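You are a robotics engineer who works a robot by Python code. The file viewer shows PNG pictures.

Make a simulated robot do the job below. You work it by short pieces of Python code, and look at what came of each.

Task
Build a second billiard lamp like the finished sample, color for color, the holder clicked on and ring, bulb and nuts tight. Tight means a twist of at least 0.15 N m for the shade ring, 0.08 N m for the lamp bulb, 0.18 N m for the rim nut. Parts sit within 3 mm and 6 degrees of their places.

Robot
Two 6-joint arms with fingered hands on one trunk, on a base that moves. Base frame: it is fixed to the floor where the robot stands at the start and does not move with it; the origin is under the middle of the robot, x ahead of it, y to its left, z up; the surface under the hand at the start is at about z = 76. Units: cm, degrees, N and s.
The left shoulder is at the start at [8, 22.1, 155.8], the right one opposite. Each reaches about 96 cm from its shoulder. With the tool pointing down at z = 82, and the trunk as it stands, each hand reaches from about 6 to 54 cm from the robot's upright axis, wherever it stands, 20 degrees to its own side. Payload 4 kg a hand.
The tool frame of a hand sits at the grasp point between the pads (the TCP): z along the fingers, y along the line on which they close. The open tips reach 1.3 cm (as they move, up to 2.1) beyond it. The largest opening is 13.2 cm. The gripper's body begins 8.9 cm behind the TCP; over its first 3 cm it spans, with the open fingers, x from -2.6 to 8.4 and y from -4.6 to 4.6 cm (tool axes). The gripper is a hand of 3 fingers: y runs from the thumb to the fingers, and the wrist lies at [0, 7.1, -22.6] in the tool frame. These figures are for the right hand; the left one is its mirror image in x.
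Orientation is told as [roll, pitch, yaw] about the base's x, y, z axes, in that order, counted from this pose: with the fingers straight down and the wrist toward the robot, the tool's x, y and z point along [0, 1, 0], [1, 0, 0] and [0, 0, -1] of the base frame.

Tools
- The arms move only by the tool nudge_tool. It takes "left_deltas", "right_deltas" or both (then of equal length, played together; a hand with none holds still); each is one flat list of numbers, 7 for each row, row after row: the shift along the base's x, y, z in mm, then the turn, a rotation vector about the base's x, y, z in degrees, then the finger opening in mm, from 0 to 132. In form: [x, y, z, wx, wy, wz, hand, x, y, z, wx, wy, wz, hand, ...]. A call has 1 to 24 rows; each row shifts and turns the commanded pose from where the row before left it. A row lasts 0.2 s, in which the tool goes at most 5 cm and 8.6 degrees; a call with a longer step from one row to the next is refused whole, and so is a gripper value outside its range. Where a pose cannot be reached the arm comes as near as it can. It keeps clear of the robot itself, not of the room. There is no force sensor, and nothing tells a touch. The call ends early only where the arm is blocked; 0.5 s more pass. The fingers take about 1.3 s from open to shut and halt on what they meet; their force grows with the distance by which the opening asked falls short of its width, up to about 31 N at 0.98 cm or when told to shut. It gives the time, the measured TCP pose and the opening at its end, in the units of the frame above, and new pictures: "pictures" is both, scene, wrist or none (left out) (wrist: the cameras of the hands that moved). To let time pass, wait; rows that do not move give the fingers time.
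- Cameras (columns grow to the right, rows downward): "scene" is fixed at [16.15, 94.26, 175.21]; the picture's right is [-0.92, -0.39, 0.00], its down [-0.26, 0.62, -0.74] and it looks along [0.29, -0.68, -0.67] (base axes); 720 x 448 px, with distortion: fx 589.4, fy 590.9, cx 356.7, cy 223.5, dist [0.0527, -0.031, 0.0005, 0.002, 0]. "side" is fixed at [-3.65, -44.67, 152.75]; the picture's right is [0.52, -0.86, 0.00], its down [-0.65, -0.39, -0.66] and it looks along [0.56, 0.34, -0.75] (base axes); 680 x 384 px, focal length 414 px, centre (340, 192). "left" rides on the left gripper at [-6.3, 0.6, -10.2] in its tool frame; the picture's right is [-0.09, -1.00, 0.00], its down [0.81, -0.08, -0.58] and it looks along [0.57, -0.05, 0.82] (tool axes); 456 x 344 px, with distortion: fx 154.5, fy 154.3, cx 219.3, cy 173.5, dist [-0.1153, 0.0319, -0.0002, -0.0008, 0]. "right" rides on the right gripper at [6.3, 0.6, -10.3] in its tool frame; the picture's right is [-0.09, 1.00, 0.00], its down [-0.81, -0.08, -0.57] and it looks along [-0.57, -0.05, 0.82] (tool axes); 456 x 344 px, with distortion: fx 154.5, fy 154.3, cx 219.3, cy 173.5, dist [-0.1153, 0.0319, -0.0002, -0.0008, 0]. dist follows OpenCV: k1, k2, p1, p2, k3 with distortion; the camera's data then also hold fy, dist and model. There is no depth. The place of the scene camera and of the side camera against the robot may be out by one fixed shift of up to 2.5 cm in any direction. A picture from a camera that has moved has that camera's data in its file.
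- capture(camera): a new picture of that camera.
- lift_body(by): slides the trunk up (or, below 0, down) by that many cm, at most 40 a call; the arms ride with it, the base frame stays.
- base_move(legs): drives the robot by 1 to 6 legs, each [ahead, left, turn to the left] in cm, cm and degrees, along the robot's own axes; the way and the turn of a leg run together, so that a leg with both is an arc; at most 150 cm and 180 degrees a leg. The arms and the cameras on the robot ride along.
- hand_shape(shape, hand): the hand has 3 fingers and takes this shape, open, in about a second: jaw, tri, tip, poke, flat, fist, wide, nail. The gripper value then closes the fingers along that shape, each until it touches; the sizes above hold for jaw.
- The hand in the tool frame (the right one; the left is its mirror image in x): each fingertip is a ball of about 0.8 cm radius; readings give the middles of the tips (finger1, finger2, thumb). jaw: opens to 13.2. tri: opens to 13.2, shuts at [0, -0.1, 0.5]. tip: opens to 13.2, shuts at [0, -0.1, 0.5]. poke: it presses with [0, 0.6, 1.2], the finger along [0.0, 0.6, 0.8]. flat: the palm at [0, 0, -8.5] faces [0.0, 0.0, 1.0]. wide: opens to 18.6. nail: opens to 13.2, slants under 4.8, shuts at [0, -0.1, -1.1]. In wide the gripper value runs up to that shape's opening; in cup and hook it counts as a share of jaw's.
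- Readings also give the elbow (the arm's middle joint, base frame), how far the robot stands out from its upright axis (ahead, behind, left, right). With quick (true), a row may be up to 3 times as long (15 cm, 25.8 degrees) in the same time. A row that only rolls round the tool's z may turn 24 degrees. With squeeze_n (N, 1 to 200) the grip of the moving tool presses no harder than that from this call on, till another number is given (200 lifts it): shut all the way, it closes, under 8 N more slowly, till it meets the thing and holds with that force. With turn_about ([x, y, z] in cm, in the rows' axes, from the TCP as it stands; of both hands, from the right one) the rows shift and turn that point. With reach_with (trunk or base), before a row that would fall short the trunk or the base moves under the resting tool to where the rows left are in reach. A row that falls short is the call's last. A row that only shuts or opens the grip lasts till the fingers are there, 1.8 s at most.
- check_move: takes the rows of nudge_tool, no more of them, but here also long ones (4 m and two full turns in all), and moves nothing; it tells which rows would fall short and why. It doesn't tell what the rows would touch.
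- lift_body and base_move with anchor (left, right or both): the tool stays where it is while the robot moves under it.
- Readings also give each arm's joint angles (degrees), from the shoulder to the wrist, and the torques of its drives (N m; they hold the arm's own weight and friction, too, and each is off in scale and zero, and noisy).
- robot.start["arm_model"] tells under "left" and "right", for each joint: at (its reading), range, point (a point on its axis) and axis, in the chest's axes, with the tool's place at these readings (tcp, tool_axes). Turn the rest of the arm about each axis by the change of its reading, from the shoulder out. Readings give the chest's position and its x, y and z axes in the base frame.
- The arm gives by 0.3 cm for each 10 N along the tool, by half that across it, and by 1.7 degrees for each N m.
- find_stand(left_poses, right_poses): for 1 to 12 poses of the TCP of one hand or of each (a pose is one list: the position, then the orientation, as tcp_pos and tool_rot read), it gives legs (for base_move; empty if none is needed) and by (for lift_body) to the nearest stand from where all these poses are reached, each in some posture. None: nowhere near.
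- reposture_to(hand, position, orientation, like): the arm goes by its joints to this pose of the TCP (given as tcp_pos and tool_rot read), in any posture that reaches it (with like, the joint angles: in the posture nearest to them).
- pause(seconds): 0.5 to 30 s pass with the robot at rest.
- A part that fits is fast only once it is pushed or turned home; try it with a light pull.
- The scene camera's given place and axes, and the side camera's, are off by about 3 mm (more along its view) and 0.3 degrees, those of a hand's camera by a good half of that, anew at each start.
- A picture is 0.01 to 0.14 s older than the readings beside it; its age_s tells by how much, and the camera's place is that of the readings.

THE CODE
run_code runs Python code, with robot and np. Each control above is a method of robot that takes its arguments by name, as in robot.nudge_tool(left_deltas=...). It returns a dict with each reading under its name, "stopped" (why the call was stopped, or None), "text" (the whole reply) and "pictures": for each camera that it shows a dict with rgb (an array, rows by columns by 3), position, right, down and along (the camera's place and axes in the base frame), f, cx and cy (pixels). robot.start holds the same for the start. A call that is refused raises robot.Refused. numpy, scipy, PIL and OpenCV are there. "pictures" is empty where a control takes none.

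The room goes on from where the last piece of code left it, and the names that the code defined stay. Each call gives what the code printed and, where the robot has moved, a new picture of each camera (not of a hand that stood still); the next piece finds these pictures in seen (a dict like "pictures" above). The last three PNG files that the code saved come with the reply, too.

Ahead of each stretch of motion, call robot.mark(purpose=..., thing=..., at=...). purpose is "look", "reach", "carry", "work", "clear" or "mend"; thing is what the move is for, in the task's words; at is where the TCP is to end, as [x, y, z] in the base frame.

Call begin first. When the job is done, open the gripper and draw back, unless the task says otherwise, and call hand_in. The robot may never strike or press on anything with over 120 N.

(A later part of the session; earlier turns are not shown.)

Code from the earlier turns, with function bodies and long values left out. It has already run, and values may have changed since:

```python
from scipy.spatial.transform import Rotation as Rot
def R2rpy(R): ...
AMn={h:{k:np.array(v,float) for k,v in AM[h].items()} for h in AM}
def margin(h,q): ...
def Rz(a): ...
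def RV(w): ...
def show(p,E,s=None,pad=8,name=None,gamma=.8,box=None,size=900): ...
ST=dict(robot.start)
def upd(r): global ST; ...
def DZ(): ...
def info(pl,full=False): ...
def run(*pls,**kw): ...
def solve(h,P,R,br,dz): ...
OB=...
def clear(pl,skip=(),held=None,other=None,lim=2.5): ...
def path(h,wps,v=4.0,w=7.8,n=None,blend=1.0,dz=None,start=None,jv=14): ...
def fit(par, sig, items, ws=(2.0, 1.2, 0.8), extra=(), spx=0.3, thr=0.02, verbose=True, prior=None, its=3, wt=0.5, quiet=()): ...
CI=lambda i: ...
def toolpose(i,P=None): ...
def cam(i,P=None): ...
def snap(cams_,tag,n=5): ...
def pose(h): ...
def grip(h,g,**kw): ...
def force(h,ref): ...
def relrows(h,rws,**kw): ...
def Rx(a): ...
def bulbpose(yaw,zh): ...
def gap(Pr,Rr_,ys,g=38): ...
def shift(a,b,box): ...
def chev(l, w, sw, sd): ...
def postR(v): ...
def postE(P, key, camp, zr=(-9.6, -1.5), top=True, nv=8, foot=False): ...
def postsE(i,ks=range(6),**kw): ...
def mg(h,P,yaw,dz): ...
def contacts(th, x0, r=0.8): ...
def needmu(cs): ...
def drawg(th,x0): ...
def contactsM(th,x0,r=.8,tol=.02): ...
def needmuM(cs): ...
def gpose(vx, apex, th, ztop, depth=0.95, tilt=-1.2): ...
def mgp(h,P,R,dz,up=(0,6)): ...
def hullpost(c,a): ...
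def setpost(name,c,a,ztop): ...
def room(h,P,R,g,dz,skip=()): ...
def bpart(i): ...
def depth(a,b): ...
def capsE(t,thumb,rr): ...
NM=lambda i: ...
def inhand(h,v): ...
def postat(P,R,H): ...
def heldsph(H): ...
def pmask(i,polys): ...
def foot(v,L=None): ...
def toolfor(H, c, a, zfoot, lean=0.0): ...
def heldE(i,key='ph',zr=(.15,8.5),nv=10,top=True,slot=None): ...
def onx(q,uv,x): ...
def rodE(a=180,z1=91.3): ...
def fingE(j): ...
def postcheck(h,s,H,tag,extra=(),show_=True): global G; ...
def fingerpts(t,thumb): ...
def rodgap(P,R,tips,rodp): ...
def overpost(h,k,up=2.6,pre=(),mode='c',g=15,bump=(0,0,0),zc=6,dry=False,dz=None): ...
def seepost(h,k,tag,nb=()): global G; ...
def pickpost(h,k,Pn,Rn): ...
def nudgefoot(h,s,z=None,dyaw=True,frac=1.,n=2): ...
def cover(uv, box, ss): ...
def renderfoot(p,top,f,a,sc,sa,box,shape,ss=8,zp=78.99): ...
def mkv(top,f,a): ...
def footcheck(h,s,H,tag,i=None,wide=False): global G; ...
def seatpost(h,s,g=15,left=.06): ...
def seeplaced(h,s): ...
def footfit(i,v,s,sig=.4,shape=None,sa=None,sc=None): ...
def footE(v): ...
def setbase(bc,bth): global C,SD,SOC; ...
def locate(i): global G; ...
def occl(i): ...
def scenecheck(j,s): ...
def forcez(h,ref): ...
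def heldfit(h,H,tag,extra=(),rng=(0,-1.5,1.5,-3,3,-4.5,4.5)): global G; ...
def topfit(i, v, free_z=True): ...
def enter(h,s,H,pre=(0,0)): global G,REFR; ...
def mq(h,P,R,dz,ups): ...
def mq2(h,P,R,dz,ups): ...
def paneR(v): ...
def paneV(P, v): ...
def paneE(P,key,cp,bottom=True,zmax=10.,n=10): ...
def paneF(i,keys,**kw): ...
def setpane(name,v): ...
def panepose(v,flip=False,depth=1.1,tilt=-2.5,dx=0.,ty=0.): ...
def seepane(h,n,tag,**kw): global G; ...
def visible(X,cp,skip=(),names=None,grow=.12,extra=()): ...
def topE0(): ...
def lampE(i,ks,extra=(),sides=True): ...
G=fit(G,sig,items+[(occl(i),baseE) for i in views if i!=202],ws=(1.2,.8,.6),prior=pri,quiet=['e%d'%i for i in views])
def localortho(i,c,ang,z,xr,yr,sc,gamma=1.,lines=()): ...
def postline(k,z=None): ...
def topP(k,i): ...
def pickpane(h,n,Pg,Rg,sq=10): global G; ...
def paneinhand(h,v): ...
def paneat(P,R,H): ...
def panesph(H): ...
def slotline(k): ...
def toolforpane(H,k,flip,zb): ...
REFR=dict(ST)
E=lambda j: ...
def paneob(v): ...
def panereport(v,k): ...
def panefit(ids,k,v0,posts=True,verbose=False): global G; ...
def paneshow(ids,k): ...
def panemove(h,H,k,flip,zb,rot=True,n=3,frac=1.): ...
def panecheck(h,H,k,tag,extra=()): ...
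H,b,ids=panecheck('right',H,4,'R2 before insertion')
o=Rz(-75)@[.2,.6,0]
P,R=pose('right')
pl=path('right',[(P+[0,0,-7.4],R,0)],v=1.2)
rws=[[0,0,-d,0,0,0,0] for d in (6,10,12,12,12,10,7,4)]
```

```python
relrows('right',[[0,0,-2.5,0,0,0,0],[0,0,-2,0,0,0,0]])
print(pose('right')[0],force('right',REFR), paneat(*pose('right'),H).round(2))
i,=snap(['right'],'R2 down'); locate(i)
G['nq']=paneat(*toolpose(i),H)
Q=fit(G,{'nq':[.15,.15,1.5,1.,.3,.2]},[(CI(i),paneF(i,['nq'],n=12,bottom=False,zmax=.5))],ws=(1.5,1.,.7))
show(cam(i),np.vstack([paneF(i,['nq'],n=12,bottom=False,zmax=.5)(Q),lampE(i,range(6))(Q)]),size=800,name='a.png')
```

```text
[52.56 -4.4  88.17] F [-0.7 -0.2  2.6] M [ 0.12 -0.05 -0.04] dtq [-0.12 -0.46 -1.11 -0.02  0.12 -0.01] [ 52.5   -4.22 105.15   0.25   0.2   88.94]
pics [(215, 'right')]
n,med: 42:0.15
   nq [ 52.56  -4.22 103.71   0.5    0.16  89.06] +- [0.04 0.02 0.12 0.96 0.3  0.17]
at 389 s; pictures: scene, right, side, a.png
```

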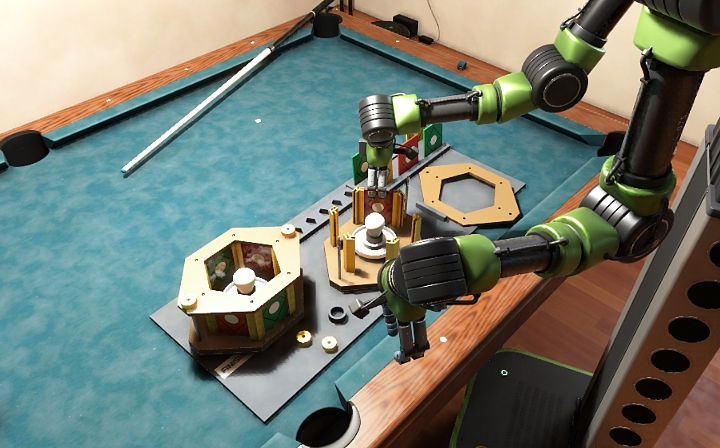

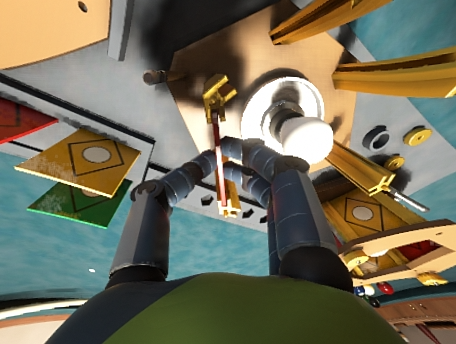

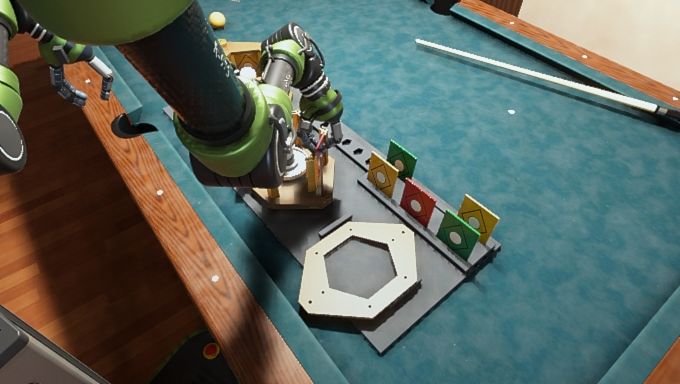

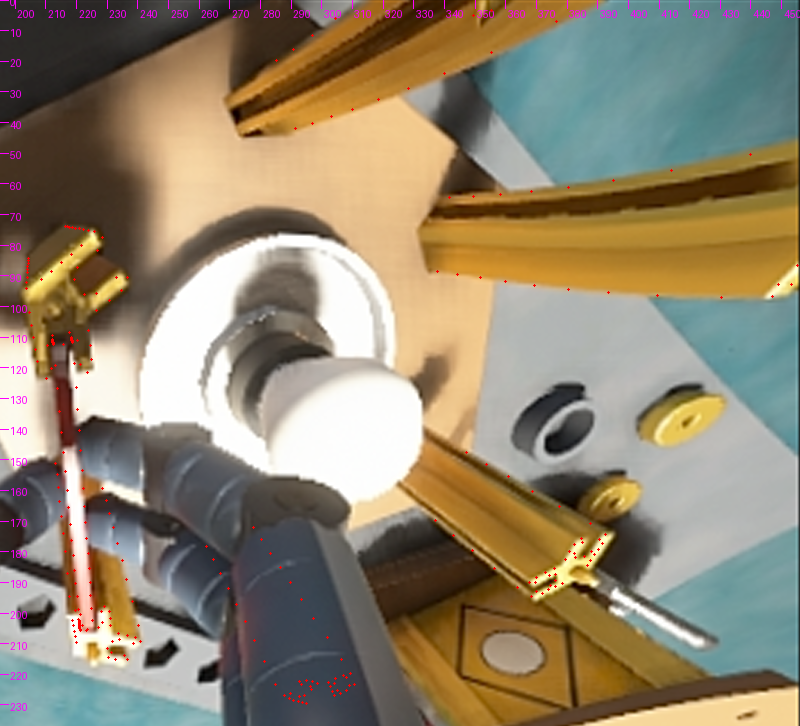

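```python
def panepose(v,flip=False,depth=1.1,tilt=-3.5,dx=0.,ty=0.):
    Rp=paneR(v); y=Rp[:,0]*(-1 if flip else 1); z=-Rp[:,2]; Rt_=np.c_[np.cross(y,z),y,z]
    R=Rt_@RV([0,ty,0])@Rx(tilt); mid=np.array([v[0],v[1],v[5]])+Rt_@[dx,0,depth]
    return mid-R@[0,.1,.46],R
def placed(k):
    c,n,L=slotline(k); return np.array([c[0],c[1],n,0,0,88.97])
setpane('w4',placed(4))
for n in ['G2','Y2','Y1','R1','G1']:
    for fl in (False,True):
        Pg,Rg=panepose(G['n'+n],flip=fl); up=paneR(G['n'+n])@[0,0,1.]
        o=[]
        for dz in (-9,-6.5,-5,-3.3,-2,-.5,1,2.5):
            r=[]
            for u in (0,4,11.5):
                q=solve('right',Pg+up*u,Rg,0,dz); r.append(-99 if q is None else int(margin('right',q)))
            o.append((dz,r))
        print(n,fl,R2rpy(Rg).round(0),Pg.round(1),o)
```

```text
G2 False [  0. -10. 161.] [ 63.2 -20.5  86. ] [(-9, [17, 15, 12]), (-6.5, [18, 16, 13]), (-5, [19, 16, 14]), (-3.3, [20, 17, 14]), (-2, [21, 18, 15]), (-0.5, [22, 19, 15]), (1, [24, 20, 16]), (2.5, [25, 21, 16])]
G2 True [ -0.   3. -19.] [ 62.9 -20.4  86.1] [(-9, [-99, 1, -15]), (-6.5, [-99, -99, -10]), (-5, [-99, -99, -6]), (-3.3, [-99, -99, 0]), (-2, [-99, -99, -99]), (-0.5, [-99, -99, -99]), (1, [-99, -99, -99]), (2.5, [-99, -99, -99])]
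Y2 False [  0. -10. 161.] [ 56.  -41.2  86.1] [(-9, [-4, -5, -5]), (-6.5, [-4, -4, -5]), (-5, [-4, -4, -5]), (-3.3, [-4, -4, -5]), (-2, [-4, -4, -5]), (-0.5, [-4, -4, -4]), (1, [-4, -4, -4]), (2.5, [-3, -4, -4])]
Y2 True [ -0.   3. -19.] [ 55.7 -41.1  86.1] [(-9, [-2, -11, -24]), (-6.5, [-99, -5, -19]), (-5, [-99, 0, -16]), (-3.3, [-99, -99, -13]), (-2, [-99, -99, -10]), (-0.5, [-99, -99, -7]), (1, [-99, -99, -2]), (2.5, [-99, -99, 4])]
Y1 False [  0. -10. 161.] [ 57.5 -18.6  86. ] [(-9, [18, 17, 14]), (-6.5, [20, 18, 15]), (-5, [20, 18, 15]), (-3.3, [21, 19, 16]), (-2, [22, 20, 16]), (-0.5, [23, 20, 17]), (1, [24, 21, 17]), (2.5, [25, 22, 18])]
Y1 True [ -0.   3. -19.] [ 57.2 -18.5  86. ] [(-9, [-5, -13, -24]), (-6.5, [0, -8, -20]), (-5, [4, -5, -18]), (-3.3, [12, -1, -15]), (-2, [-99, 2, -12]), (-0.5, [-99, 8, -9]), (1, [-99, -99, -6]), (2.5, [-99, -99, -3])]
R1 False [  0. -10. 161.] [ 53.9 -28.9  86. ] [(-9, [4, 3, 2]), (-6.5, [4, 3, 2]), (-5, [5, 4, 2]), (-3.3, [5, 4, 3]), (-2, [5, 4, 3]), (-0.5, [6, 5, 3]), (1, [6, 5, 3]), (2.5, [7, 5, 4])]
R1 True [ -0.   3. -19.] [ 53.7 -28.8  86.1] [(-9, [-12, -19, -30]), (-6.5, [-7, -14, -26]), (-5, [-3, -11, -23]), (-3.3, [0, -8, -21]), (-2, [4, -5, -18]), (-0.5, [10, -1, -16]), (1, [-99, 2, -13]), (2.5, [-99, 7, -10])]
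G1 False [  0. -10. 161.] [ 50.3 -39.3  86.1] [(-9, [-4, -4, -5]), (-6.5, [-4, -4, -4]), (-5, [-4, -4, -4]), (-3.3, [-4, -4, -4]), (-2, [-3, -4, -4]), (-0.5, [-3, -4, -4]), (1, [-3, -4, -4]), (2.5, [-3, -3, -4])]
G1 True [ -0.   3. -19.] [ 50.1 -39.2  86.1] [(-9, [-13, -20, -31]), (-6.5, [-8, -15, -27]), (-5, [-5, -13, -25]), (-3.3, [-1, -9, -22]), (-2, [2, -6, -20]), (-0.5, [7, -3, -17]), (1, [-99, 0, -14]), (2.5, [-99, 5, -11])]
at 389 s; pictures: none, as the robot has not moved
```

```python
def Hnom(ty,tilt=-4.5,depth=1.1):
    v=np.array([0,0,0,0,0,0.]); Pg,Rg=panepose(v,False,depth,tilt,0,ty); return Rg.T@(-Pg),Rg.T@np.eye(3)
print(Hnom(0),H)
def mg(P,R,dz):
    q=solve('right',P,R,0,dz); return -99 if q is None else int(round(margin('right',q)))
for n in ['G2','Y2','Y1','R1','G1']:
    up=paneR(G['n'+n])@[0,0,1.]
    for ty in (-20,-15,-10,0,10,15,20):
        Pg,Rg=panepose(G['n'+n],flip=False,ty=ty)
        print(n,ty,[(dz,[mg(Pg+up*u,Rg,dz) for u in (0,11.5)]) for dz in (-6,-3.3,0,2.5)],solve('right',Pg,Rg,0,-3.3).round(0))
for k in (0,1,2,3,5):
  for fl in (0,1):
    for ty in (-15,0,15):
        Hh=Hnom(ty); o=[]
        for dz in (-6,-3.3,0,2.5):
            o.append((dz,[mg(*toolforpane(Hh,k,fl,zb),dz) for zb in (90.5,79)]))
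        P_,R_=toolforpane(Hh,k,fl,85); q=solve('right',P_,R_,0,-3.3)
        print('side',k,'flip',fl,'yaw %.0f'%R2rpy(R_)[2],'ty',ty,o,None if q is None else q.round(0))
```

```text
2]), (-3.3, [7, 11]), (0, [4, 10]), (2.5, [1, 9])] [   6.   21.    0.   57.   12.  -45. -165.]
G2 -15 [(-6, [11, 13]), (-3.3, [11, 12]), (0, [10, 12]), (2.5, [8, 11])] [   3.   22.    0.   57.    5.  -46. -161.]
G2 -10 [(-6, [14, 13]), (-3.3, [14, 13]), (0, [14, 13]), (2.5, [15, 13])] [   1.   23.    0.   57.   -1.  -48. -158.]
G2 0 [(-6, [18, 14]), (-3.3, [20, 15]), (0, [23, 16]), (2.5, [26, 17])] [  -3.   26.    0.   53.  -14.  -51. -152.]
G2 10 [(-6, [23, 14]), (-3.3, [26, 16]), (0, [28, 18]), (2.5, [-99, 20])] [  -7.   30.    0.   45.  -25.  -53. -146.]
G2 15 [(-6, [25, 14]), (-3.3, [29, 16]), (0, [10, 19]), (2.5, [-99, 22])] [  -9.   33.    0.   40.  -31.  -54. -143.]
G2 20 [(-6, [27, 15]), (-3.3, [29, 17]), (0, [-99, 21]), (2.5, [-99, 24])] [ -11.   37.    0.   31.  -37.  -54. -139.]
Y2 -20 [(-6, [5, -3]), (-3.3, [8, -2]), (0, [13, 1]), (2.5, [18, 3])] [ 31.  20.   0.  58.  28. -54. 164.]
Y2 -15 [(-6, [3, -4]), (-3.3, [5, -3]), (0, [8, -1]), (2.5, [12, 1])] [ 29.  19.   0.  61.  21. -54. 167.]
Y2 -10 [(-6, [0, -4]), (-3.3, [2, -3]), (0, [4, -2]), (2.5, [7, -1])] [ 27.  19.   0.  63.  15. -53. 170.]
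Y2 0 [(-6, [-5, -5]), (-3.3, [-4, -5]), (0, [-4, -5]), (2.5, [-4, -5])] [ 22.  18.   0.  64.   2. -52. 176.]
Y2 10 [(-6, [-6, -6]), (-3.3, [-5, -7]), (0, [-3, -8]), (2.5, [-1, -7])] [  17.   18.    0.   64.  -11.  -52. -177.]
Y2 15 [(-6, [-4, -7]), (-3.3, [-2, -8]), (0, [1, -7]), (2.5, [4, -5])] [  15.   18.    0.   63.  -18.  -52. -174.]
Y2 20 [(-6, [-1, -7]), (-3.3, [1, -7]), (0, [6, -5]), (2.5, [10, -3])] [  12.   19.    0.   61.  -25.  -52. -171.]
Y1 -20 [(-6, [11, 14]), (-3.3, [10, 13]), (0, [9, 13]), (2.5, [7, 12])] [   4.   10.    0.   72.   10.  -49. -162.]
Y1 -15 [(-6, [14, 15]), (-3.3, [14, 15]), (0, [13, 14]), (2.5, [13, 14])] [   1.   11.    0.   72.    3.  -51. -158.]
Y1 -10 [(-6, [17, 15]), (-3.3, [17, 15]), (0, [17, 15]), (2.5, [18, 16])] [  -1.   12.    0.   72.   -3.  -53. -155.]
Y1 0 [(-6, [20, 15]), (-3.3, [22, 16]), (0, [24, 17]), (2.5, [26, 18])] [  -6.   15.    0.   69.  -14.  -57. -150.]
Y1 10 [(-6, [23, 15]), (-3.3, [26, 17]), (0, [29, 19]), (2.5, [33, 21])] [ -10.   18.    0.   63.  -25.  -60. -146.]
Y1 15 [(-6, [24, 15]), (-3.3, [27, 17]), (0, [32, 19]), (2.5, [36, 22])] [ -12.   20.    0.   60.  -30.  -62. -145.]
Y1 20 [(-6, [26, 15]), (-3.3, [29, 17]), (0, [35, 20]), (2.5, [29, 23])] [ -14.   23.    0.   55.  -34.  -63. -143.]
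R1 -20 [(-6, [-5, 1]), (-3.3, [-7, -1]), (0, [-6, -2]), (2.5, [-3, -4])] [  18.    8.    0.   76.   20.  -53. -179.]
R1 -15 [(-6, [-2, 1]), (-3.3, [-4, 0]), (0, [-6, -1]), (2.5, [-7, -2])] [  16.    8.    0.   77.   13.  -54. -176.]
R1 -10 [(-6, [0, 2]), (-3.3, [0, 1]), (0, [-1, 1]), (2.5, [-2, 0])] [  13.    8.    0.   77.    6.  -54. -172.]
R1 0 [(-6, [5, 3]), (-3.3, [6, 3]), (0, [7, 4]), (2.5, [7, 4])] [   8.    9.    0.   77.   -7.  -56. -166.]
R1 10 [(-6, [9, 3]), (-3.3, [11, 4]), (0, [13, 6]), (2.5, [16, 7])] [   3.   11.    0.   74.  -19.  -59. -161.]
R1 15 [(-6, [11, 3]), (-3.3, [13, 5]), (0, [17, 7]), (2.5, [20, 9])] [   0.   12.    0.   72.  -25.  -60. -159.]
R1 20 [(-6, [13, 3]), (-3.3, [16, 5]), (0, [20, 8]), (2.5, [23, 10])] [  -2.   13.    0.   69.  -30.  -61. -156.]
G1 -20 [(-6, [5, -3]), (-3.3, [8, -2]), (0, [11, 1]), (2.5, [14, 3])] [ 33.  10.   0.  73.  27. -59. 164.]
G1 -15 [(-6, [3, -4]), (-3.3, [5, -2]), (0, [8, -1]), (2.5, [10, 1])] [ 30.   9.   0.  75.  21. -58. 167.]
G1 -10 [(-6, [1, -4]), (-3.3, [2, -3]), (0, [4, -2]), (2.5, [6, -1])] [ 28.   8.   0.  77.  15. -57. 170.]
G1 0 [(-6, [-4, -5]), (-3.3, [-4, -5]), (0, [-4, -5]), (2.5, [-3, -4])] [ 22.   8.   0.  78.   2. -56. 176.]
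G1 10 [(-6, [-7, -6]), (-3.3, [-6, -6]), (0, [-4, -7]), (2.5, [-3, -8])] [  17.    8.    0.   78.  -11.  -56. -178.]
G1 15 [(-6, [-4, -6]), (-3.3, [-3, -7]), (0, [0, -7]), (2.5, [2, -6])] [  14.    8.    0.   77.  -18.  -56. -175.]
G1 20 [(-6, [-2, -7]), (-3.3, [0, -8]), (0, [4, -6]), (2.5, [7, -4])] [  12.    8.    0.   75.  -24.  -56. -172.]
side 0 flip 0 yaw 47 ty -15 [(-6, [-12, -99]), (-3.3, [-7, -99]), (0, [0, -99]), (2.5, [7, -99])] [ -40.   47.    0.   28.  -16. -109.   -1.]
side 0 flip 0 yaw 45 ty 0 [(-6, [-13, -99]), (-3.3, [-8, -99]), (0, [0, -99]), (2.5, [9, -99])] [ -34.   50.    0.   23.   -7. -108.  -11.]
side 0 flip 0 yaw 44 ty 15 [(-6, [-11, -99]), (-3.3, [-5, -99]), (0, [-99, -99]), (2.5, [-99, -99])] None
side 0 flip 1 yaw -133 ty -15 [(-6, [7, 17]), (-3.3, [9, 20]), (0, [12, 27]), (2.5, [14, -99])] [-26.  26.   0.  63.  27. -61. 159.]
side 0 flip 1 yaw -135 ty 0 [(-6, [5, 9]), (-3.3, [6, 10]), (0, [7, 12]), (2.5, [7, 14])] [-32.  23.   0.  70.   9. -58. 165.]
side 0 flip 1 yaw -136 ty 15 [(-6, [3, -1]), (-3.3, [2, -2]), (0, [1, -5]), (2.5, [0, -8])] [-39.  21.   0.  71. -10. -56. 172.]
side 1 flip 0 yaw 106 ty -15 [(-6, [3, 18]), (-3.3, [6, 22]), (0, [11, 27]), (2.5, [14, 32])] [ -49.   18.    0.   76.  -38. -102.  -57.]
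side 1 flip 0 yaw 105 ty 0 [(-6, [-4, 13]), (-3.3, [0, 18]), (0, [4, 25]), (2.5, [8, 11])] [ -45.   27.    0.   63.  -32. -107.  -65.]
side 1 flip 0 yaw 104 ty 15 [(-6, [-7, 17]), (-3.3, [-3, -99]), (0, [3, -99]), (2.5, [8, -99])] [ -42.   40.    0.   40.  -26. -108.  -70.]
side 1 flip 1 yaw -74 ty -15 [(-6, [15, 31]), (-3.3, [18, 36]), (0, [23, 11]), (2.5, [26, -99])] [-33.  30.   0.  57.  38. -89. 111.]
side 1 flip 1 yaw -75 ty 0 [(-6, [21, 37]), (-3.3, [25, 41]), (0, [29, 47]), (2.5, [33, 45])] [-35.  19.   0.  75.  33. -83. 109.]
side 1 flip 1 yaw -76 ty 15 [(-6, [32, 48]), (-3.3, [36, 52]), (0, [40, 58]), (2.5, [44, 60])] [-37.  10.   0.  87.  29. -72. 105.]
side 2 flip 0 yaw 167 ty -15 [(-6, [33, 50]), (-3.3, [37, 55]), (0, [41, 61]), (2.5, [45, 64])] [ -40.   -3.    0.  102.  -22.  -68. -118.]
side 2 flip 0 yaw 166 ty 0 [(-6, [22, 39]), (-3.3, [26, 43]), (0, [31, 47]), (2.5, [34, 51])] [ -45.    5.    0.   95.  -30.  -81. -121.]
side 2 flip 0 yaw 165 ty 15 [(-6, [14, 29]), (-3.3, [17, 33]), (0, [22, 38]), (2.5, [25, 42])] [ -49.   13.    0.   83.  -38.  -90. -124.]
side 2 flip 1 yaw -13 ty -15 [(-6, [-20, -2]), (-3.3, [-16, 2]), (0, [-11, 9]), (2.5, [-7, 16])] [ -39.   23.    0.   69.   24. -123.   65.]
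side 2 flip 1 yaw -14 ty 0 [(-6, [-15, 1]), (-3.3, [-11, 5]), (0, [-7, 11]), (2.5, [-3, 16])] [ -34.   15.    0.   82.   30. -119.   58.]
side 2 flip 1 yaw -15 ty 15 [(-6, [-8, 7]), (-3.3, [-5, 11]), (0, [0, 16]), (2.5, [3, 20])] [ -29.    8.    0.   90.   37. -113.   48.]
side 3 flip 0 yaw -134 ty -15 [(-6, [10, 19]), (-3.3, [12, 22]), (0, [15, 25]), (2.5, [17, 28])] [-18.   1.   0.  98.  28. -73. 156.]
side 3 flip 0 yaw -135 ty 0 [(-6, [9, 13]), (-3.3, [10, 14]), (0, [11, 16]), (2.5, [12, 17])] [-27.  -2.   0. 103.  12. -67. 160.]
side 3 flip 0 yaw -136 ty 15 [(-6, [7, 4]), (-3.3, [6, 3]), (0, [5, 2]), (2.5, [5, 1])] [-36.  -5.   0. 104.  -7. -62. 167.]
side 3 flip 1 yaw 46 ty -15 [(-6, [-27, -9]), (-3.3, [-23, -5]), (0, [-18, 1]), (2.5, [-14, 6])] [ -38.   11.    0.   86.  -21. -130.  -11.]
side 3 flip 1 yaw 45 ty 0 [(-6, [-29, -11]), (-3.3, [-25, -6]), (0, [-20, 0]), (2.5, [-16, 5])] [ -31.   13.    0.   84.  -11. -132.  -20.]
side 3 flip 1 yaw 44 ty 15 [(-6, [-31, -12]), (-3.3, [-27, -7]), (0, [-22, -1]), (2.5, [-18, 4])] [ -24.   16.    0.   79.   -1. -133.  -27.]
side 5 flip 0 yaw -14 ty -15 [(-6, [-10, -99]), (-3.3, [-5, -99]), (0, [5, -99]), (2.5, [-99, -99])] None
side 5 flip 0 yaw -15 ty 0 [(-6, [-10, 11]), (-3.3, [-6, -99]), (0, [-1, -99]), (2.5, [4, -99])] [ -22.   38.    0.   45.   22. -111.   40.]
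side 5 flip 0 yaw -16 ty 15 [(-6, [-7, 11]), (-3.3, [-3, 16]), (0, [1, 16]), (2.5, [5, -99])] [ -17.   30.    0.   57.   31. -110.   32.]
side 5 flip 1 yaw 166 ty -15 [(-6, [35, 40]), (-3.3, [36, 42]), (0, [38, 44]), (2.5, [39, 47])] [ -24.   15.    0.   81.  -13.  -59. -134.]
side 5 flip 1 yaw 165 ty 0 [(-6, [34, 43]), (-3.3, [36, 45]), (0, [38, 49]), (2.5, [40, 40])] [ -29.   22.    0.   72.  -26.  -69. -132.]
side 5 flip 1 yaw 164 ty 15 [(-6, [29, 46]), (-3.3, [32, 38]), (0, [37, 17]), (2.5, [41, -99])] [ -34.   30.    0.   57.  -36.  -75. -131.]
at 389 s; pictures: none, as the robot has not moved
```

```python
def mq(P,R,dz):
    q=solve('right',P,R,0,dz); return None if q is None else (int(round(margin('right',q))),int(q[3]))
n='Y1'; up=paneR(G['n'+n])@[0,0,1.]
for ty in (-25,-15,0,15,25):
    Pg,Rg=panepose(G['n'+n],flip=True,ty=ty)
    print(n,ty,[(dz,[mq(Pg+up*u,Rg,dz) for u in (0,3)]) for dz in (-6,-4.5,-3,-1.5,0)],'top',mq(Pg+up*11,Rg,2.5))
for ty in (-25,-15,0,10):
    Hh=Hnom(ty); print('side0 yaw45',ty,[(dz,[mq(*toolforpane(Hh,0,0,zb),dz) for zb in (90.5,89.1,88)]) for dz in (-1,0,1,2.5)])
for n,tys in (('G1',(20,25,30)),('Y2',(-20,-25,-30)),('R1',(0,5))):
    up=paneR(G['n'+n])@[0,0,1.]
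    for ty in tys:
        Pg,Rg=panepose(G['n'+n],flip=False,ty=ty)
        print(n,ty,[(dz,[mq(Pg+up*u,Rg,dz) for u in (0,3,6,11)]) for dz in (-3.3,0,2.5)])
print(OB['G1'],OB['prack'])
print(AMn['right']['range'])
```

```text
Y1 -25 [(-6, [None, None]), (-4.5, [None, None]), (-3, [None, None]), (-1.5, [None, None]), (0, [None, None])] top None
Y1 -15 [(-6, [None, (-1, 28)]), (-4.5, [None, None]), (-3, [None, None]), (-1.5, [None, None]), (0, [None, None])] top None
Y1 0 [(-6, [(1, 36), (-5, 45)]), (-4.5, [(6, 28), (-2, 40)]), (-3, [None, (2, 34)]), (-1.5, [None, (8, 25)]), (0, [None, None])] top (-2, 39)
Y1 15 [(-6, [(1, 43), (-5, 51)]), (-4.5, [(5, 37), (-2, 46)]), (-3, [(10, 29), (2, 41)]), (-1.5, [None, (6, 35)]), (0, [None, (11, 25)])] top (-2, 45)
Y1 25 [(-6, [(2, 42), (-4, 51)]), (-4.5, [(6, 36), (-1, 46)]), (-3, [(11, 27), (3, 41)]), (-1.5, [None, (7, 34)]), (0, [None, (12, 23)])] top (-1, 45)
side0 yaw45 -25 [(-1, [(-1, 37), (2, 32), (6, 26)]), (0, [(1, 33), (5, 26), (12, 14)]), (1, [(4, 29), (11, 17), None]), (2.5, [(12, 14), None, None])]
side0 yaw45 -15 [(-1, [(-3, 40), (1, 36), (4, 31)]), (0, [(0, 37), (3, 31), (7, 26)]), (1, [(2, 33), (7, 26), (13, 14)]), (2.5, [(7, 26), None, None])]
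side0 yaw45 0 [(-1, [(-3, 38), (1, 32), (4, 27)]), (0, [(0, 34), (4, 28), (9, 20)]), (1, [(3, 30), (8, 21), None]), (2.5, [(9, 20), None, None])]
side0 yaw45 10 [(-1, [(0, 29), (5, 21), None]), (0, [(3, 24), None, None]), (1, [None, None, None]), (2.5, [None, None, None])]
G1 20 [(-3.3, [(0, 75), (-2, 80), (-4, 85), (-7, 92)]), (0, [(4, 67), (1, 73), (-2, 79), (-5, 87)]), (2.5, [(7, 60), (3, 67), (0, 74), (-4, 82)])]
G1 25 [(-3.3, [(4, 73), (0, 78), (-2, 83), (-6, 90)]), (0, [(8, 64), (4, 71), (1, 77), (-4, 85)]), (2.5, [(12, 57), (7, 65), (3, 71), (-1, 81)])]
G1 30 [(-3.3, [(7, 70), (3, 76), (0, 81), (-5, 89)]), (0, [(12, 61), (7, 68), (3, 74), (-2, 83)]), (2.5, [(16, 53), (11, 62), (7, 69), (1, 78)])]
Y2 -20 [(-3.3, [(8, 58), (5, 64), (2, 70), (-1, 77)]), (0, [(13, 48), (9, 56), (5, 63), (1, 72)]), (2.5, [(18, 37), (12, 48), (8, 56), (3, 67)])]
Y2 -25 [(-3.3, [(11, 55), (7, 62), (4, 67), (0, 75)]), (0, [(17, 43), (12, 53), (8, 60), (3, 69)]), (2.5, [(25, 31), (17, 44), (11, 53), (5, 64)])]
Y2 -30 [(-3.3, [(15, 51), (10, 58), (6, 64), (1, 73)]), (0, [(22, 38), (16, 48), (11, 56), (5, 66)]), (2.5, [(15, 16), (21, 38), (15, 49), (8, 61)])]
R1 0 [(-3.3, [(6, 76), (5, 81), (4, 86), (3, 93)]), (0, [(7, 69), (6, 75), (5, 80), (4, 88)]), (2.5, [(7, 62), (6, 69), (5, 75), (4, 83)])]
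R1 5 [(-3.3, [(8, 75), (7, 80), (6, 85), (4, 92)]), (0, [(10, 68), (8, 74), (7, 79), (5, 87)]), (2.5, [(12, 61), (10, 68), (8, 74), (6, 82)])]
('p', [array([ 51.76467514, -35.43148041]), array([ 51.39829254, -35.30532455]), array([ 48.72212219, -43.07748795]), array([ 49.08850479, -43.2036438 ])], np.float64(86.73717531483229)) ('p', [(56.5, -12.3), (66, -15.5), (55.5, -46), (46, -43)], 77.9)
[[-107.  107.]
 [ -66.  124.]
 [   0.    0.]
 [   2.  147.]
 [-164.  164.]
 [-115.  115.]
 [-172.  172.]]
at 389 s; pictures: none, as the robot has not moved
```

```python
robot.mark(purpose='clear',thing='red pane',at=[52.6,-4.4,91.5])
grip('right',20)
r=upd(robot.lift_body(by=3.3)); print(r.get('stopped'),DZ(),pose('right')[0])
Pg,Rg=panepose(G['nG2']); up=paneR(G['nG2'])@[0,0,1.]
pl=path('right',[(Pg+up*3.2,Rg,20,'c',None,[0,0,1.5])],v=3.5); info(pl); clear(pl)
```

```text
right width 2.05 tips [[1.18, 1.69, 0.52], [-1.21, 1.7, 0.49], [-0.06, -1.86, 0.4]] tcp [52.5, -4.29, 87.97] [0.1, -4.5, 104.8]
None 0.12999999999999545 [52.61 -4.4  91.31]
right 10 rows; max step 25.4 mm 7.1 deg min margin 20 max dq 10 end q [  -3.   26.    0.   51.  -14.  -50. -152.] max tilt 10
  clear right {'s4': (2.3, 'finger', 0), 's5': (1.9, 'finger', 2), 'w4': (1.4, 'finger', 1), 's5pin': (2.3, 'finger', 2), 'G2': (1.6, 'finger', 9)}
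at 391 s; pictures: scene, right, left, side
```

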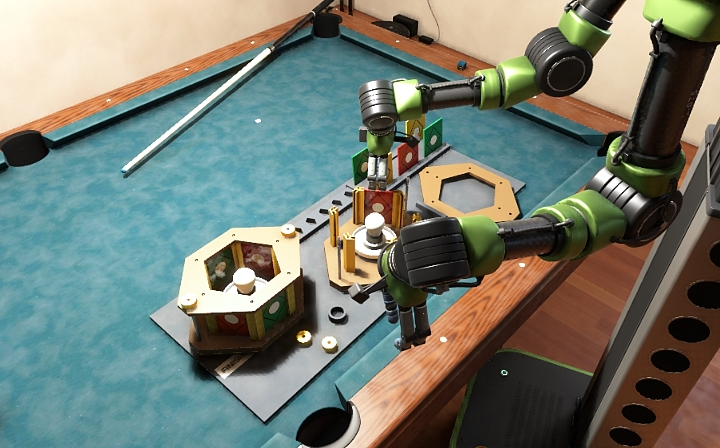

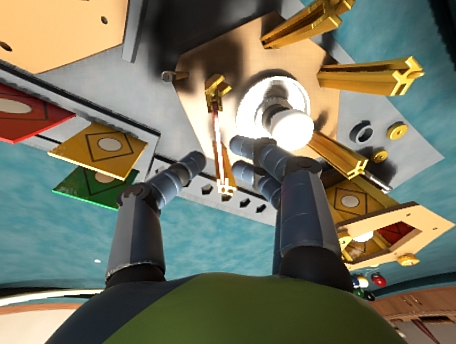

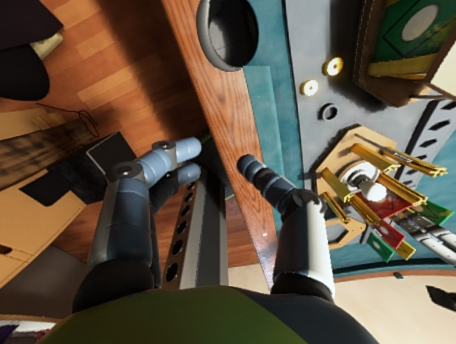

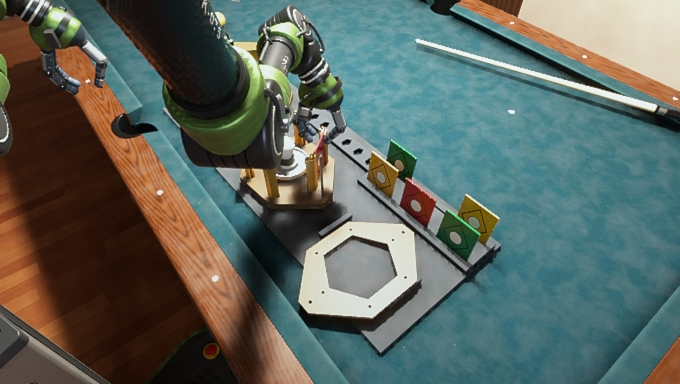

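```python
i,=snap(['right'],'after R2'); locate(i); print('e',G['e%d'%i].round(2))
robot.mark(purpose='reach',thing='green pane',at=[float(x) for x in Pg])
run(pl)
Pg,Rg=seepane('right','G2','G2 hover')
```

```text
pics [(216, 'right')]
e [-0.03  0.01  0.02 -0.    0.04 -0.03]
  right at [ 63.41 -20.44  89.39] [0.0, -10.4, 161.0] err [-0.1   0.13  0.17] [ 0.1  0.4 -0. ] w 2.13
pics [(217, 'right')]
n,med: 36:0.20
   nG2 [ 63.12 -20.41 161.01  -0.    -6.47  86.7 ] +- [0.01 0.03 0.2  0.1  0.36 0.04]
to go (tool) [ 0.08 -0.37  3.32] [-0.1 -0.4  0.1]
at 393 s; pictures: scene, right, side, a.png
```

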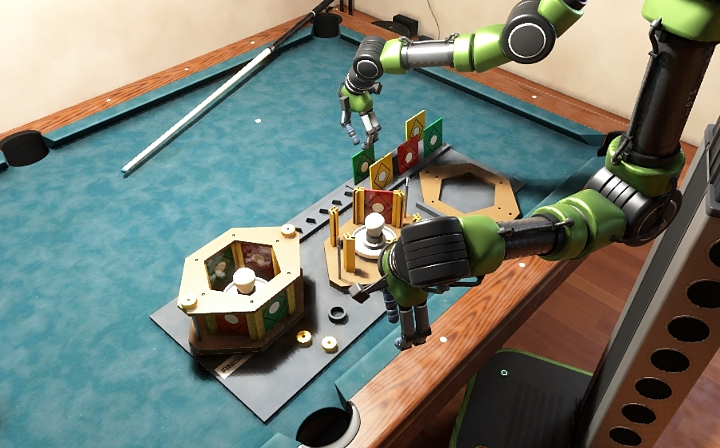

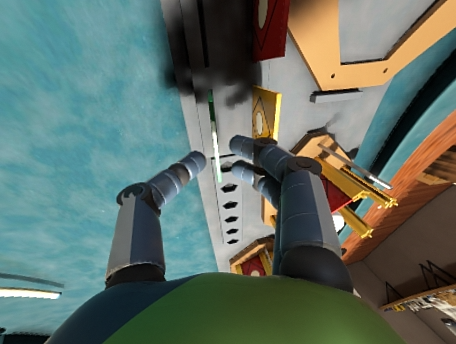

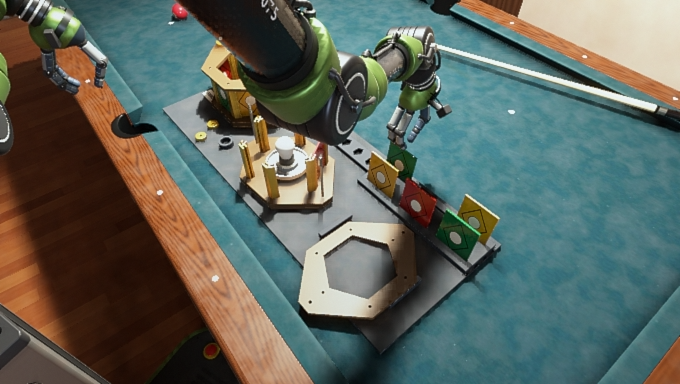

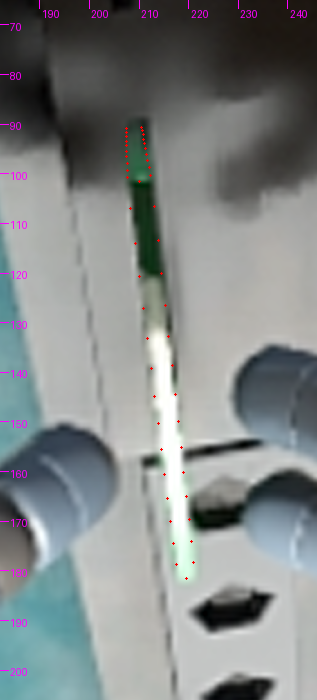

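```python
H=pickpane('right','G2',Pg,Rg); print(H[0].round(2),np.degrees(Rot.from_matrix(H[1]@np.array([[0,1,0],[1,0,0],[0,0,-1.]]).T).as_rotvec()).round(1))
def carrypane(n,H,k,flip,lift=11.6,zb=89.75,via=(),v=3.5):
    P,R=pose('right'); up=paneR(G['n'+n])@[0,0,1.]; Pt,Rt=toolforpane(H,k,flip,zb)
    wps=[(P+up*2.,R,0,'c',1.6),(P+up*lift+[0,0,0],R,0,'c',v)]+list(via)+[(Pt+[0,0,1.3],Rt,0,'c',v),(Pt,Rt,0,'c',1.)]
    pl=path('right',wps,v=v); info(pl); clear(pl,held=panesph(H)); return pl
k,flip=5,1
pl=carrypane('G2',H,k,flip,lift=12.6)
```

```text
right at [ 63.27 -20.57  85.89] [0.2, -9.9, 160.9] err [ 0.1  -0.14 -0.15] [-0.2  0.  -0.1] w 2.13
  right width 0.23 tips [[1.14, 0.97, 0.52], [-1.19, 0.99, 0.57], [0.02, -0.56, 0.34]] tcp [63.26, -20.56, 85.87] [0.2, -9.9, 160.9]
pics [(218, 'right')]
n,med: 33:0.16
   nG2 [ 6.322e+01 -2.050e+01  1.607e+02 -1.000e-02 -6.940e+00  8.670e+01] +- [0.01 0.03 0.17 0.1  0.24 0.04]
[-0.01  0.25 -0.76] [ 2.9 -0.2  0.1]
right 15 rows; max step 33.1 mm 1.2 deg min margin 17 max dq 7 end q [ -30.   21.    0.   75.  -27.  -70. -132.] max tilt 10
  clear right {'tray': (-0.1, 'held', 0), 'prack': (-1.2, 'held', 0), 'postrack': (1.4, 'held', 0), 's5': (0.6, 'held', 15), 's5pin': (0.3, 'held', 15), 's0': (0.6, 'held', 15), 'w4': (1.2, 'held', 15), 's0pin': (0.3, 'held', 15)}
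at 396 s; pictures: scene, right, side, b.png
```

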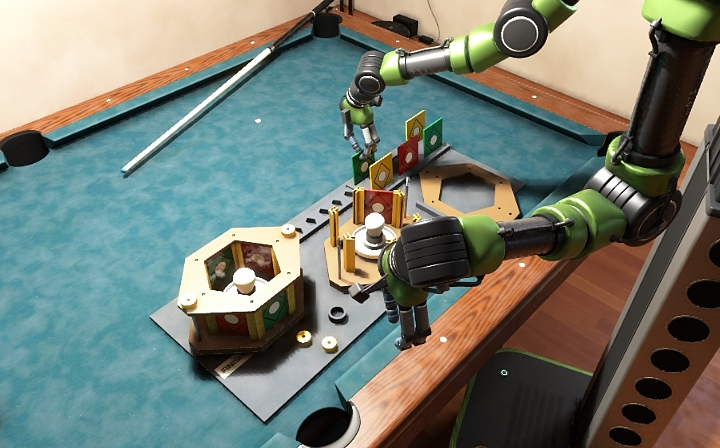

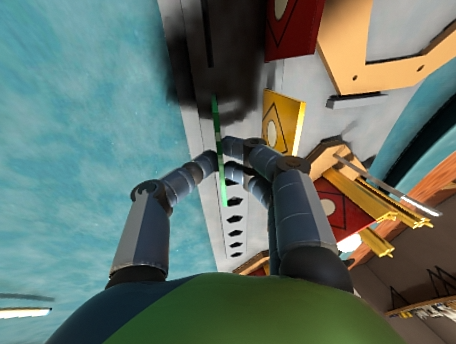

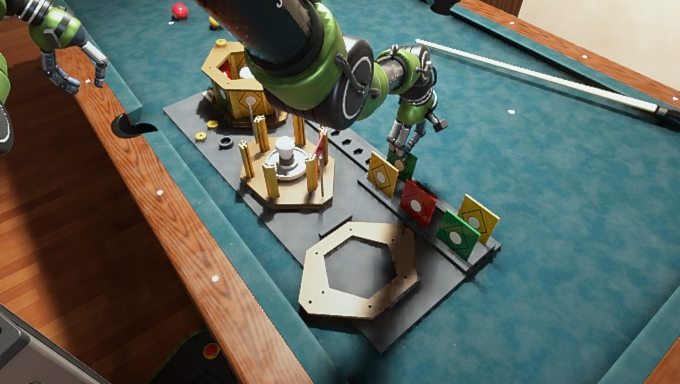

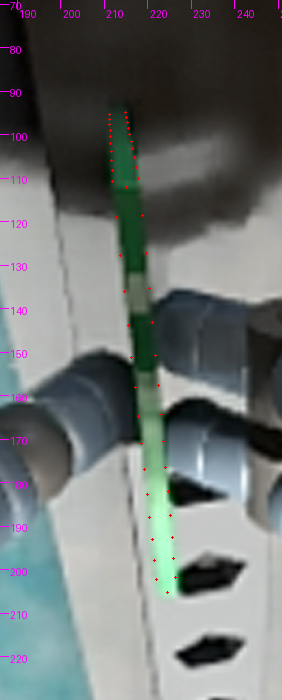

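```python
def swingH(H,to=4.5):
    cur=np.degrees(np.arctan2(H[1][1,2],-H[1][2,2])); d=Rx(to-cur); c=np.array([0,.15,.45]); return c+d@(H[0]-c),d@H[1]
print(np.degrees(np.arctan2(H[1][1,2],-H[1][2,2]))); Hs=swingH(H); print(np.degrees(np.arctan2(Hs[1][1,2],-Hs[1][2,2])),Hs[0])
pl=carrypane('G2',Hs,k,flip,lift=12.6,zb=89.6)
robot.mark(purpose='carry',thing='green pane',at=[float(x) for x in toolforpane(Hs,k,flip,79)[0]])
if run(pl,squeeze_n=10):
    REFR=dict(ST); H,b,ids=panecheck('right',Hs,k,'G2 hover over slots')
```

```text
2.9113454214000485
4.500000000000001 [-0.01216841  0.28666928 -0.75317349]
right 15 rows; max step 33.1 mm 1.0 deg min margin 17 max dq 7 end q [ -29.   22.    0.   74.  -25.  -70. -133.] max tilt 10
  clear right {'tray': (-0.1, 'held', 0), 'prack': (-1.2, 'held', 0), 'postrack': (1.4, 'held', 0), 's5': (0.4, 'held', 15), 's5pin': (0.3, 'held', 15), 's0': (0.4, 'held', 15), 'w4': (1.1, 'held', 15), 's0pin': (0.3, 'held', 14)}
  right at [58.27  1.61 98.67] [-0.1, -4.7, 165.5] err [-0.17  0.01 -0.11] [0.3 0.1 0.2] w 0.14
pics [(219, 'right')]
pane [ 5.8170e+01  1.6200e+00  1.6515e+02 -9.0000e-02 -7.8000e-01  9.9580e+01] change [ 0.06 -0.07 -0.24  0.19 -0.55  0.05]
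   corner at post 5: out -0.18 along -0.04 z 89.62 | at post 0: out -0.18 along -0.04 z 89.63 | top out -0.05
at 400 s; pictures: scene, right, side, a.png
```

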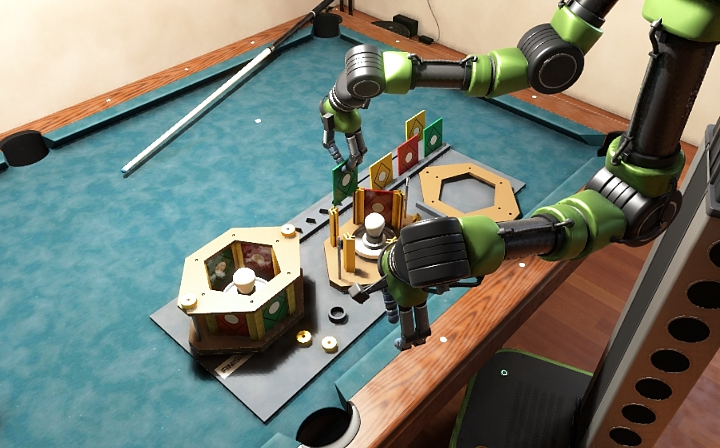

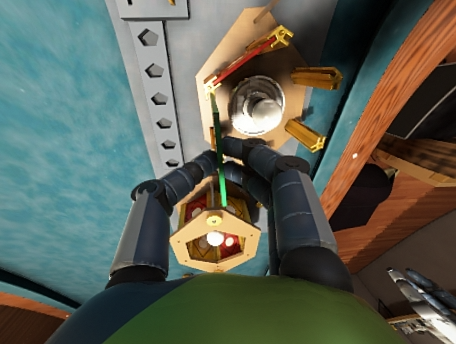

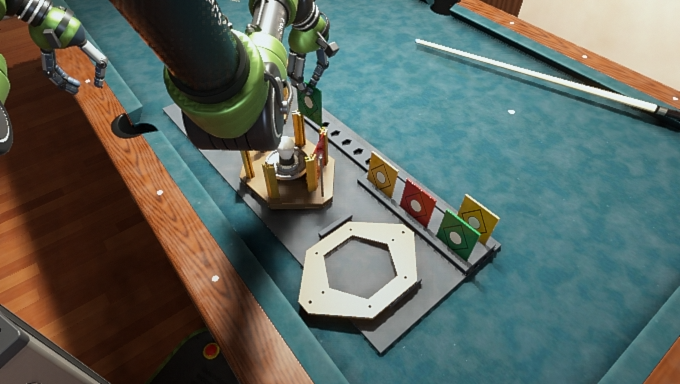

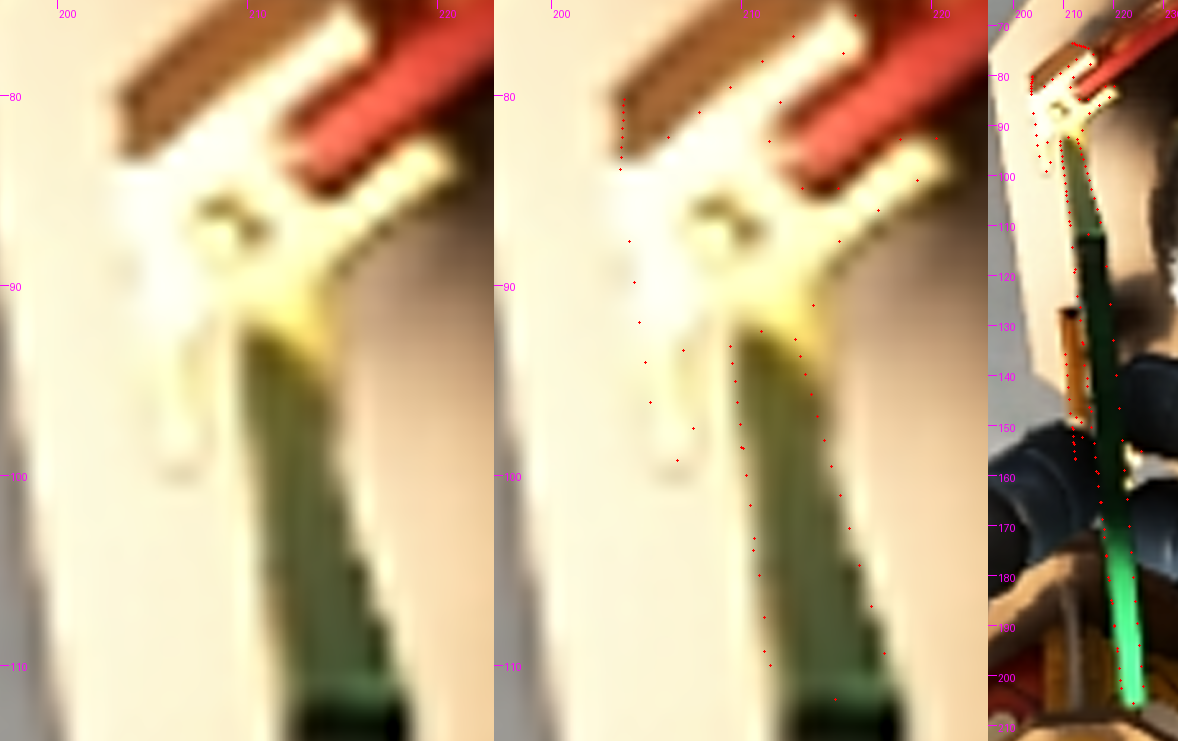

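```python
panemove('right',H,k,flip,89.15,rot=True,n=2)
H,b,ids=panecheck('right',H,k,'G2 close')
```

```text
shift [ 0.7  0.4 -4.7] [-0.29 -0.73  0.02]
pics [(220, 'right')]
pane [5.827e+01 1.720e+00 1.651e+02 2.000e-02 3.500e-01 9.916e+01] change [ 0.01 -0.   -0.07 -0.16  0.04  0.04]
   corner at post 5: out 0.08 along 0.05 z 89.22 | at post 0: out 0.09 along 0.05 z 89.21 | top out 0.03
at 401 s; pictures: scene, right, side, a.png
```

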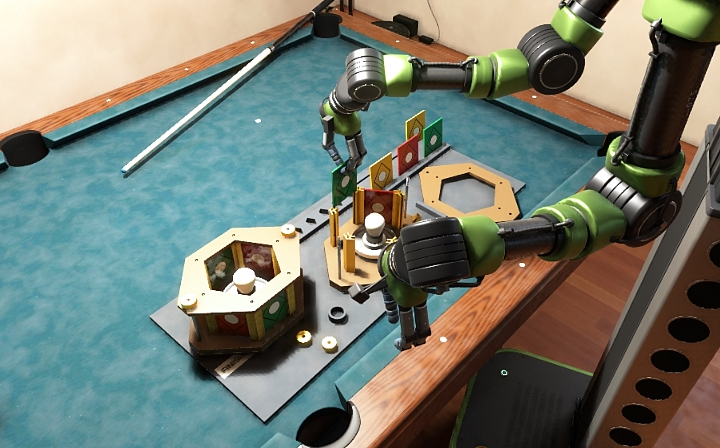

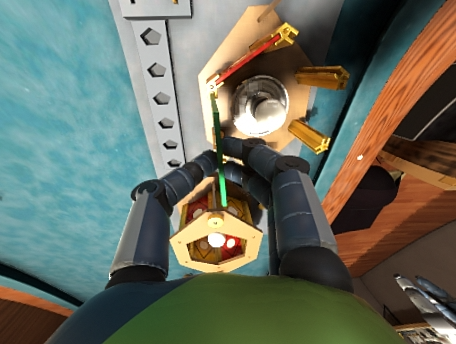

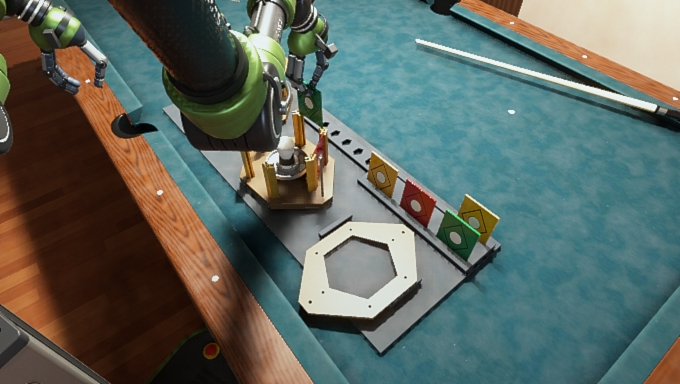

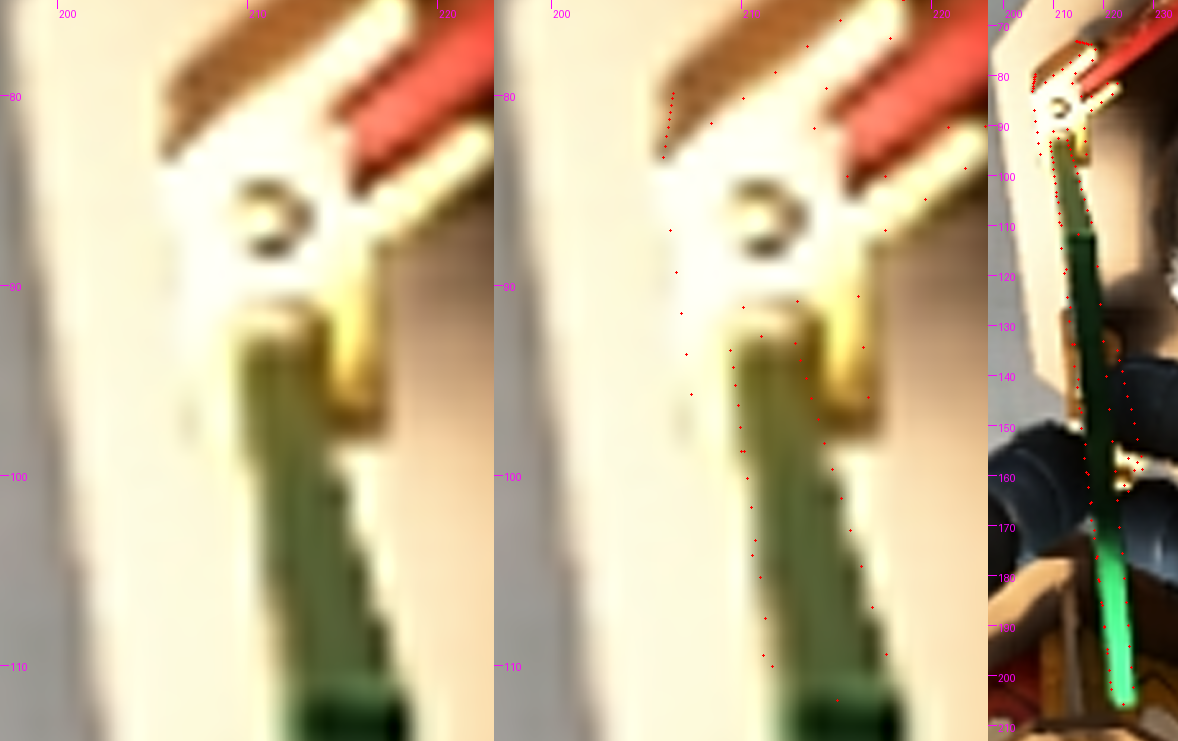

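```python
def offs(H,k):
    b=panereport(paneat(*pose('right'),H),k); return b[:,0],b[:,1].mean(),b[:,2].min()
def enter(H,k,flip,tag):
    o,a,z=offs(H,k); Rn=Rz(slotline(k)[1])
    for it in range(2):
        if max(abs(o).max(),abs(a))<=.06 or (it==1 and max(abs(o).max(),abs(a))<=.08): break
        d=Rn@[-o.mean()*8,-a*8,0]; dzz=min(0,(89.1-z)*10); relrows('right',[[d[0],d[1],dzz,0,0,0,0]]); o,a,z=offs(H,k)
    if max(abs(o).max(),abs(a))>.1: print('not aligned'); return None
    d=Rn@[-o.mean()*5,-a*5,0]; tot=(z-88.55)*10
    relrows('right',[[d[0],d[1],-tot*.4,0,0,0,0],[0,0,-tot*.6,0,0,0,0]]); print(force('right',REFR)); offs(H,k)
    return panecheck('right',H,k,tag)
res=enter(H,k,flip,'G2 5 mm in')
```

```text
corner at post 5: out 0.08 along 0.05 z 89.22 | at post 0: out 0.09 along 0.05 z 89.21 | top out 0.03
   corner at post 5: out 0.06 along 0.09 z 89.10 | at post 0: out 0.06 along 0.09 z 89.10 | top out 0.00
   corner at post 5: out 0.06 along 0.13 z 89.09 | at post 0: out 0.06 along 0.13 z 89.09 | top out 0.00
not aligned
at 402 s; pictures: scene, side
```

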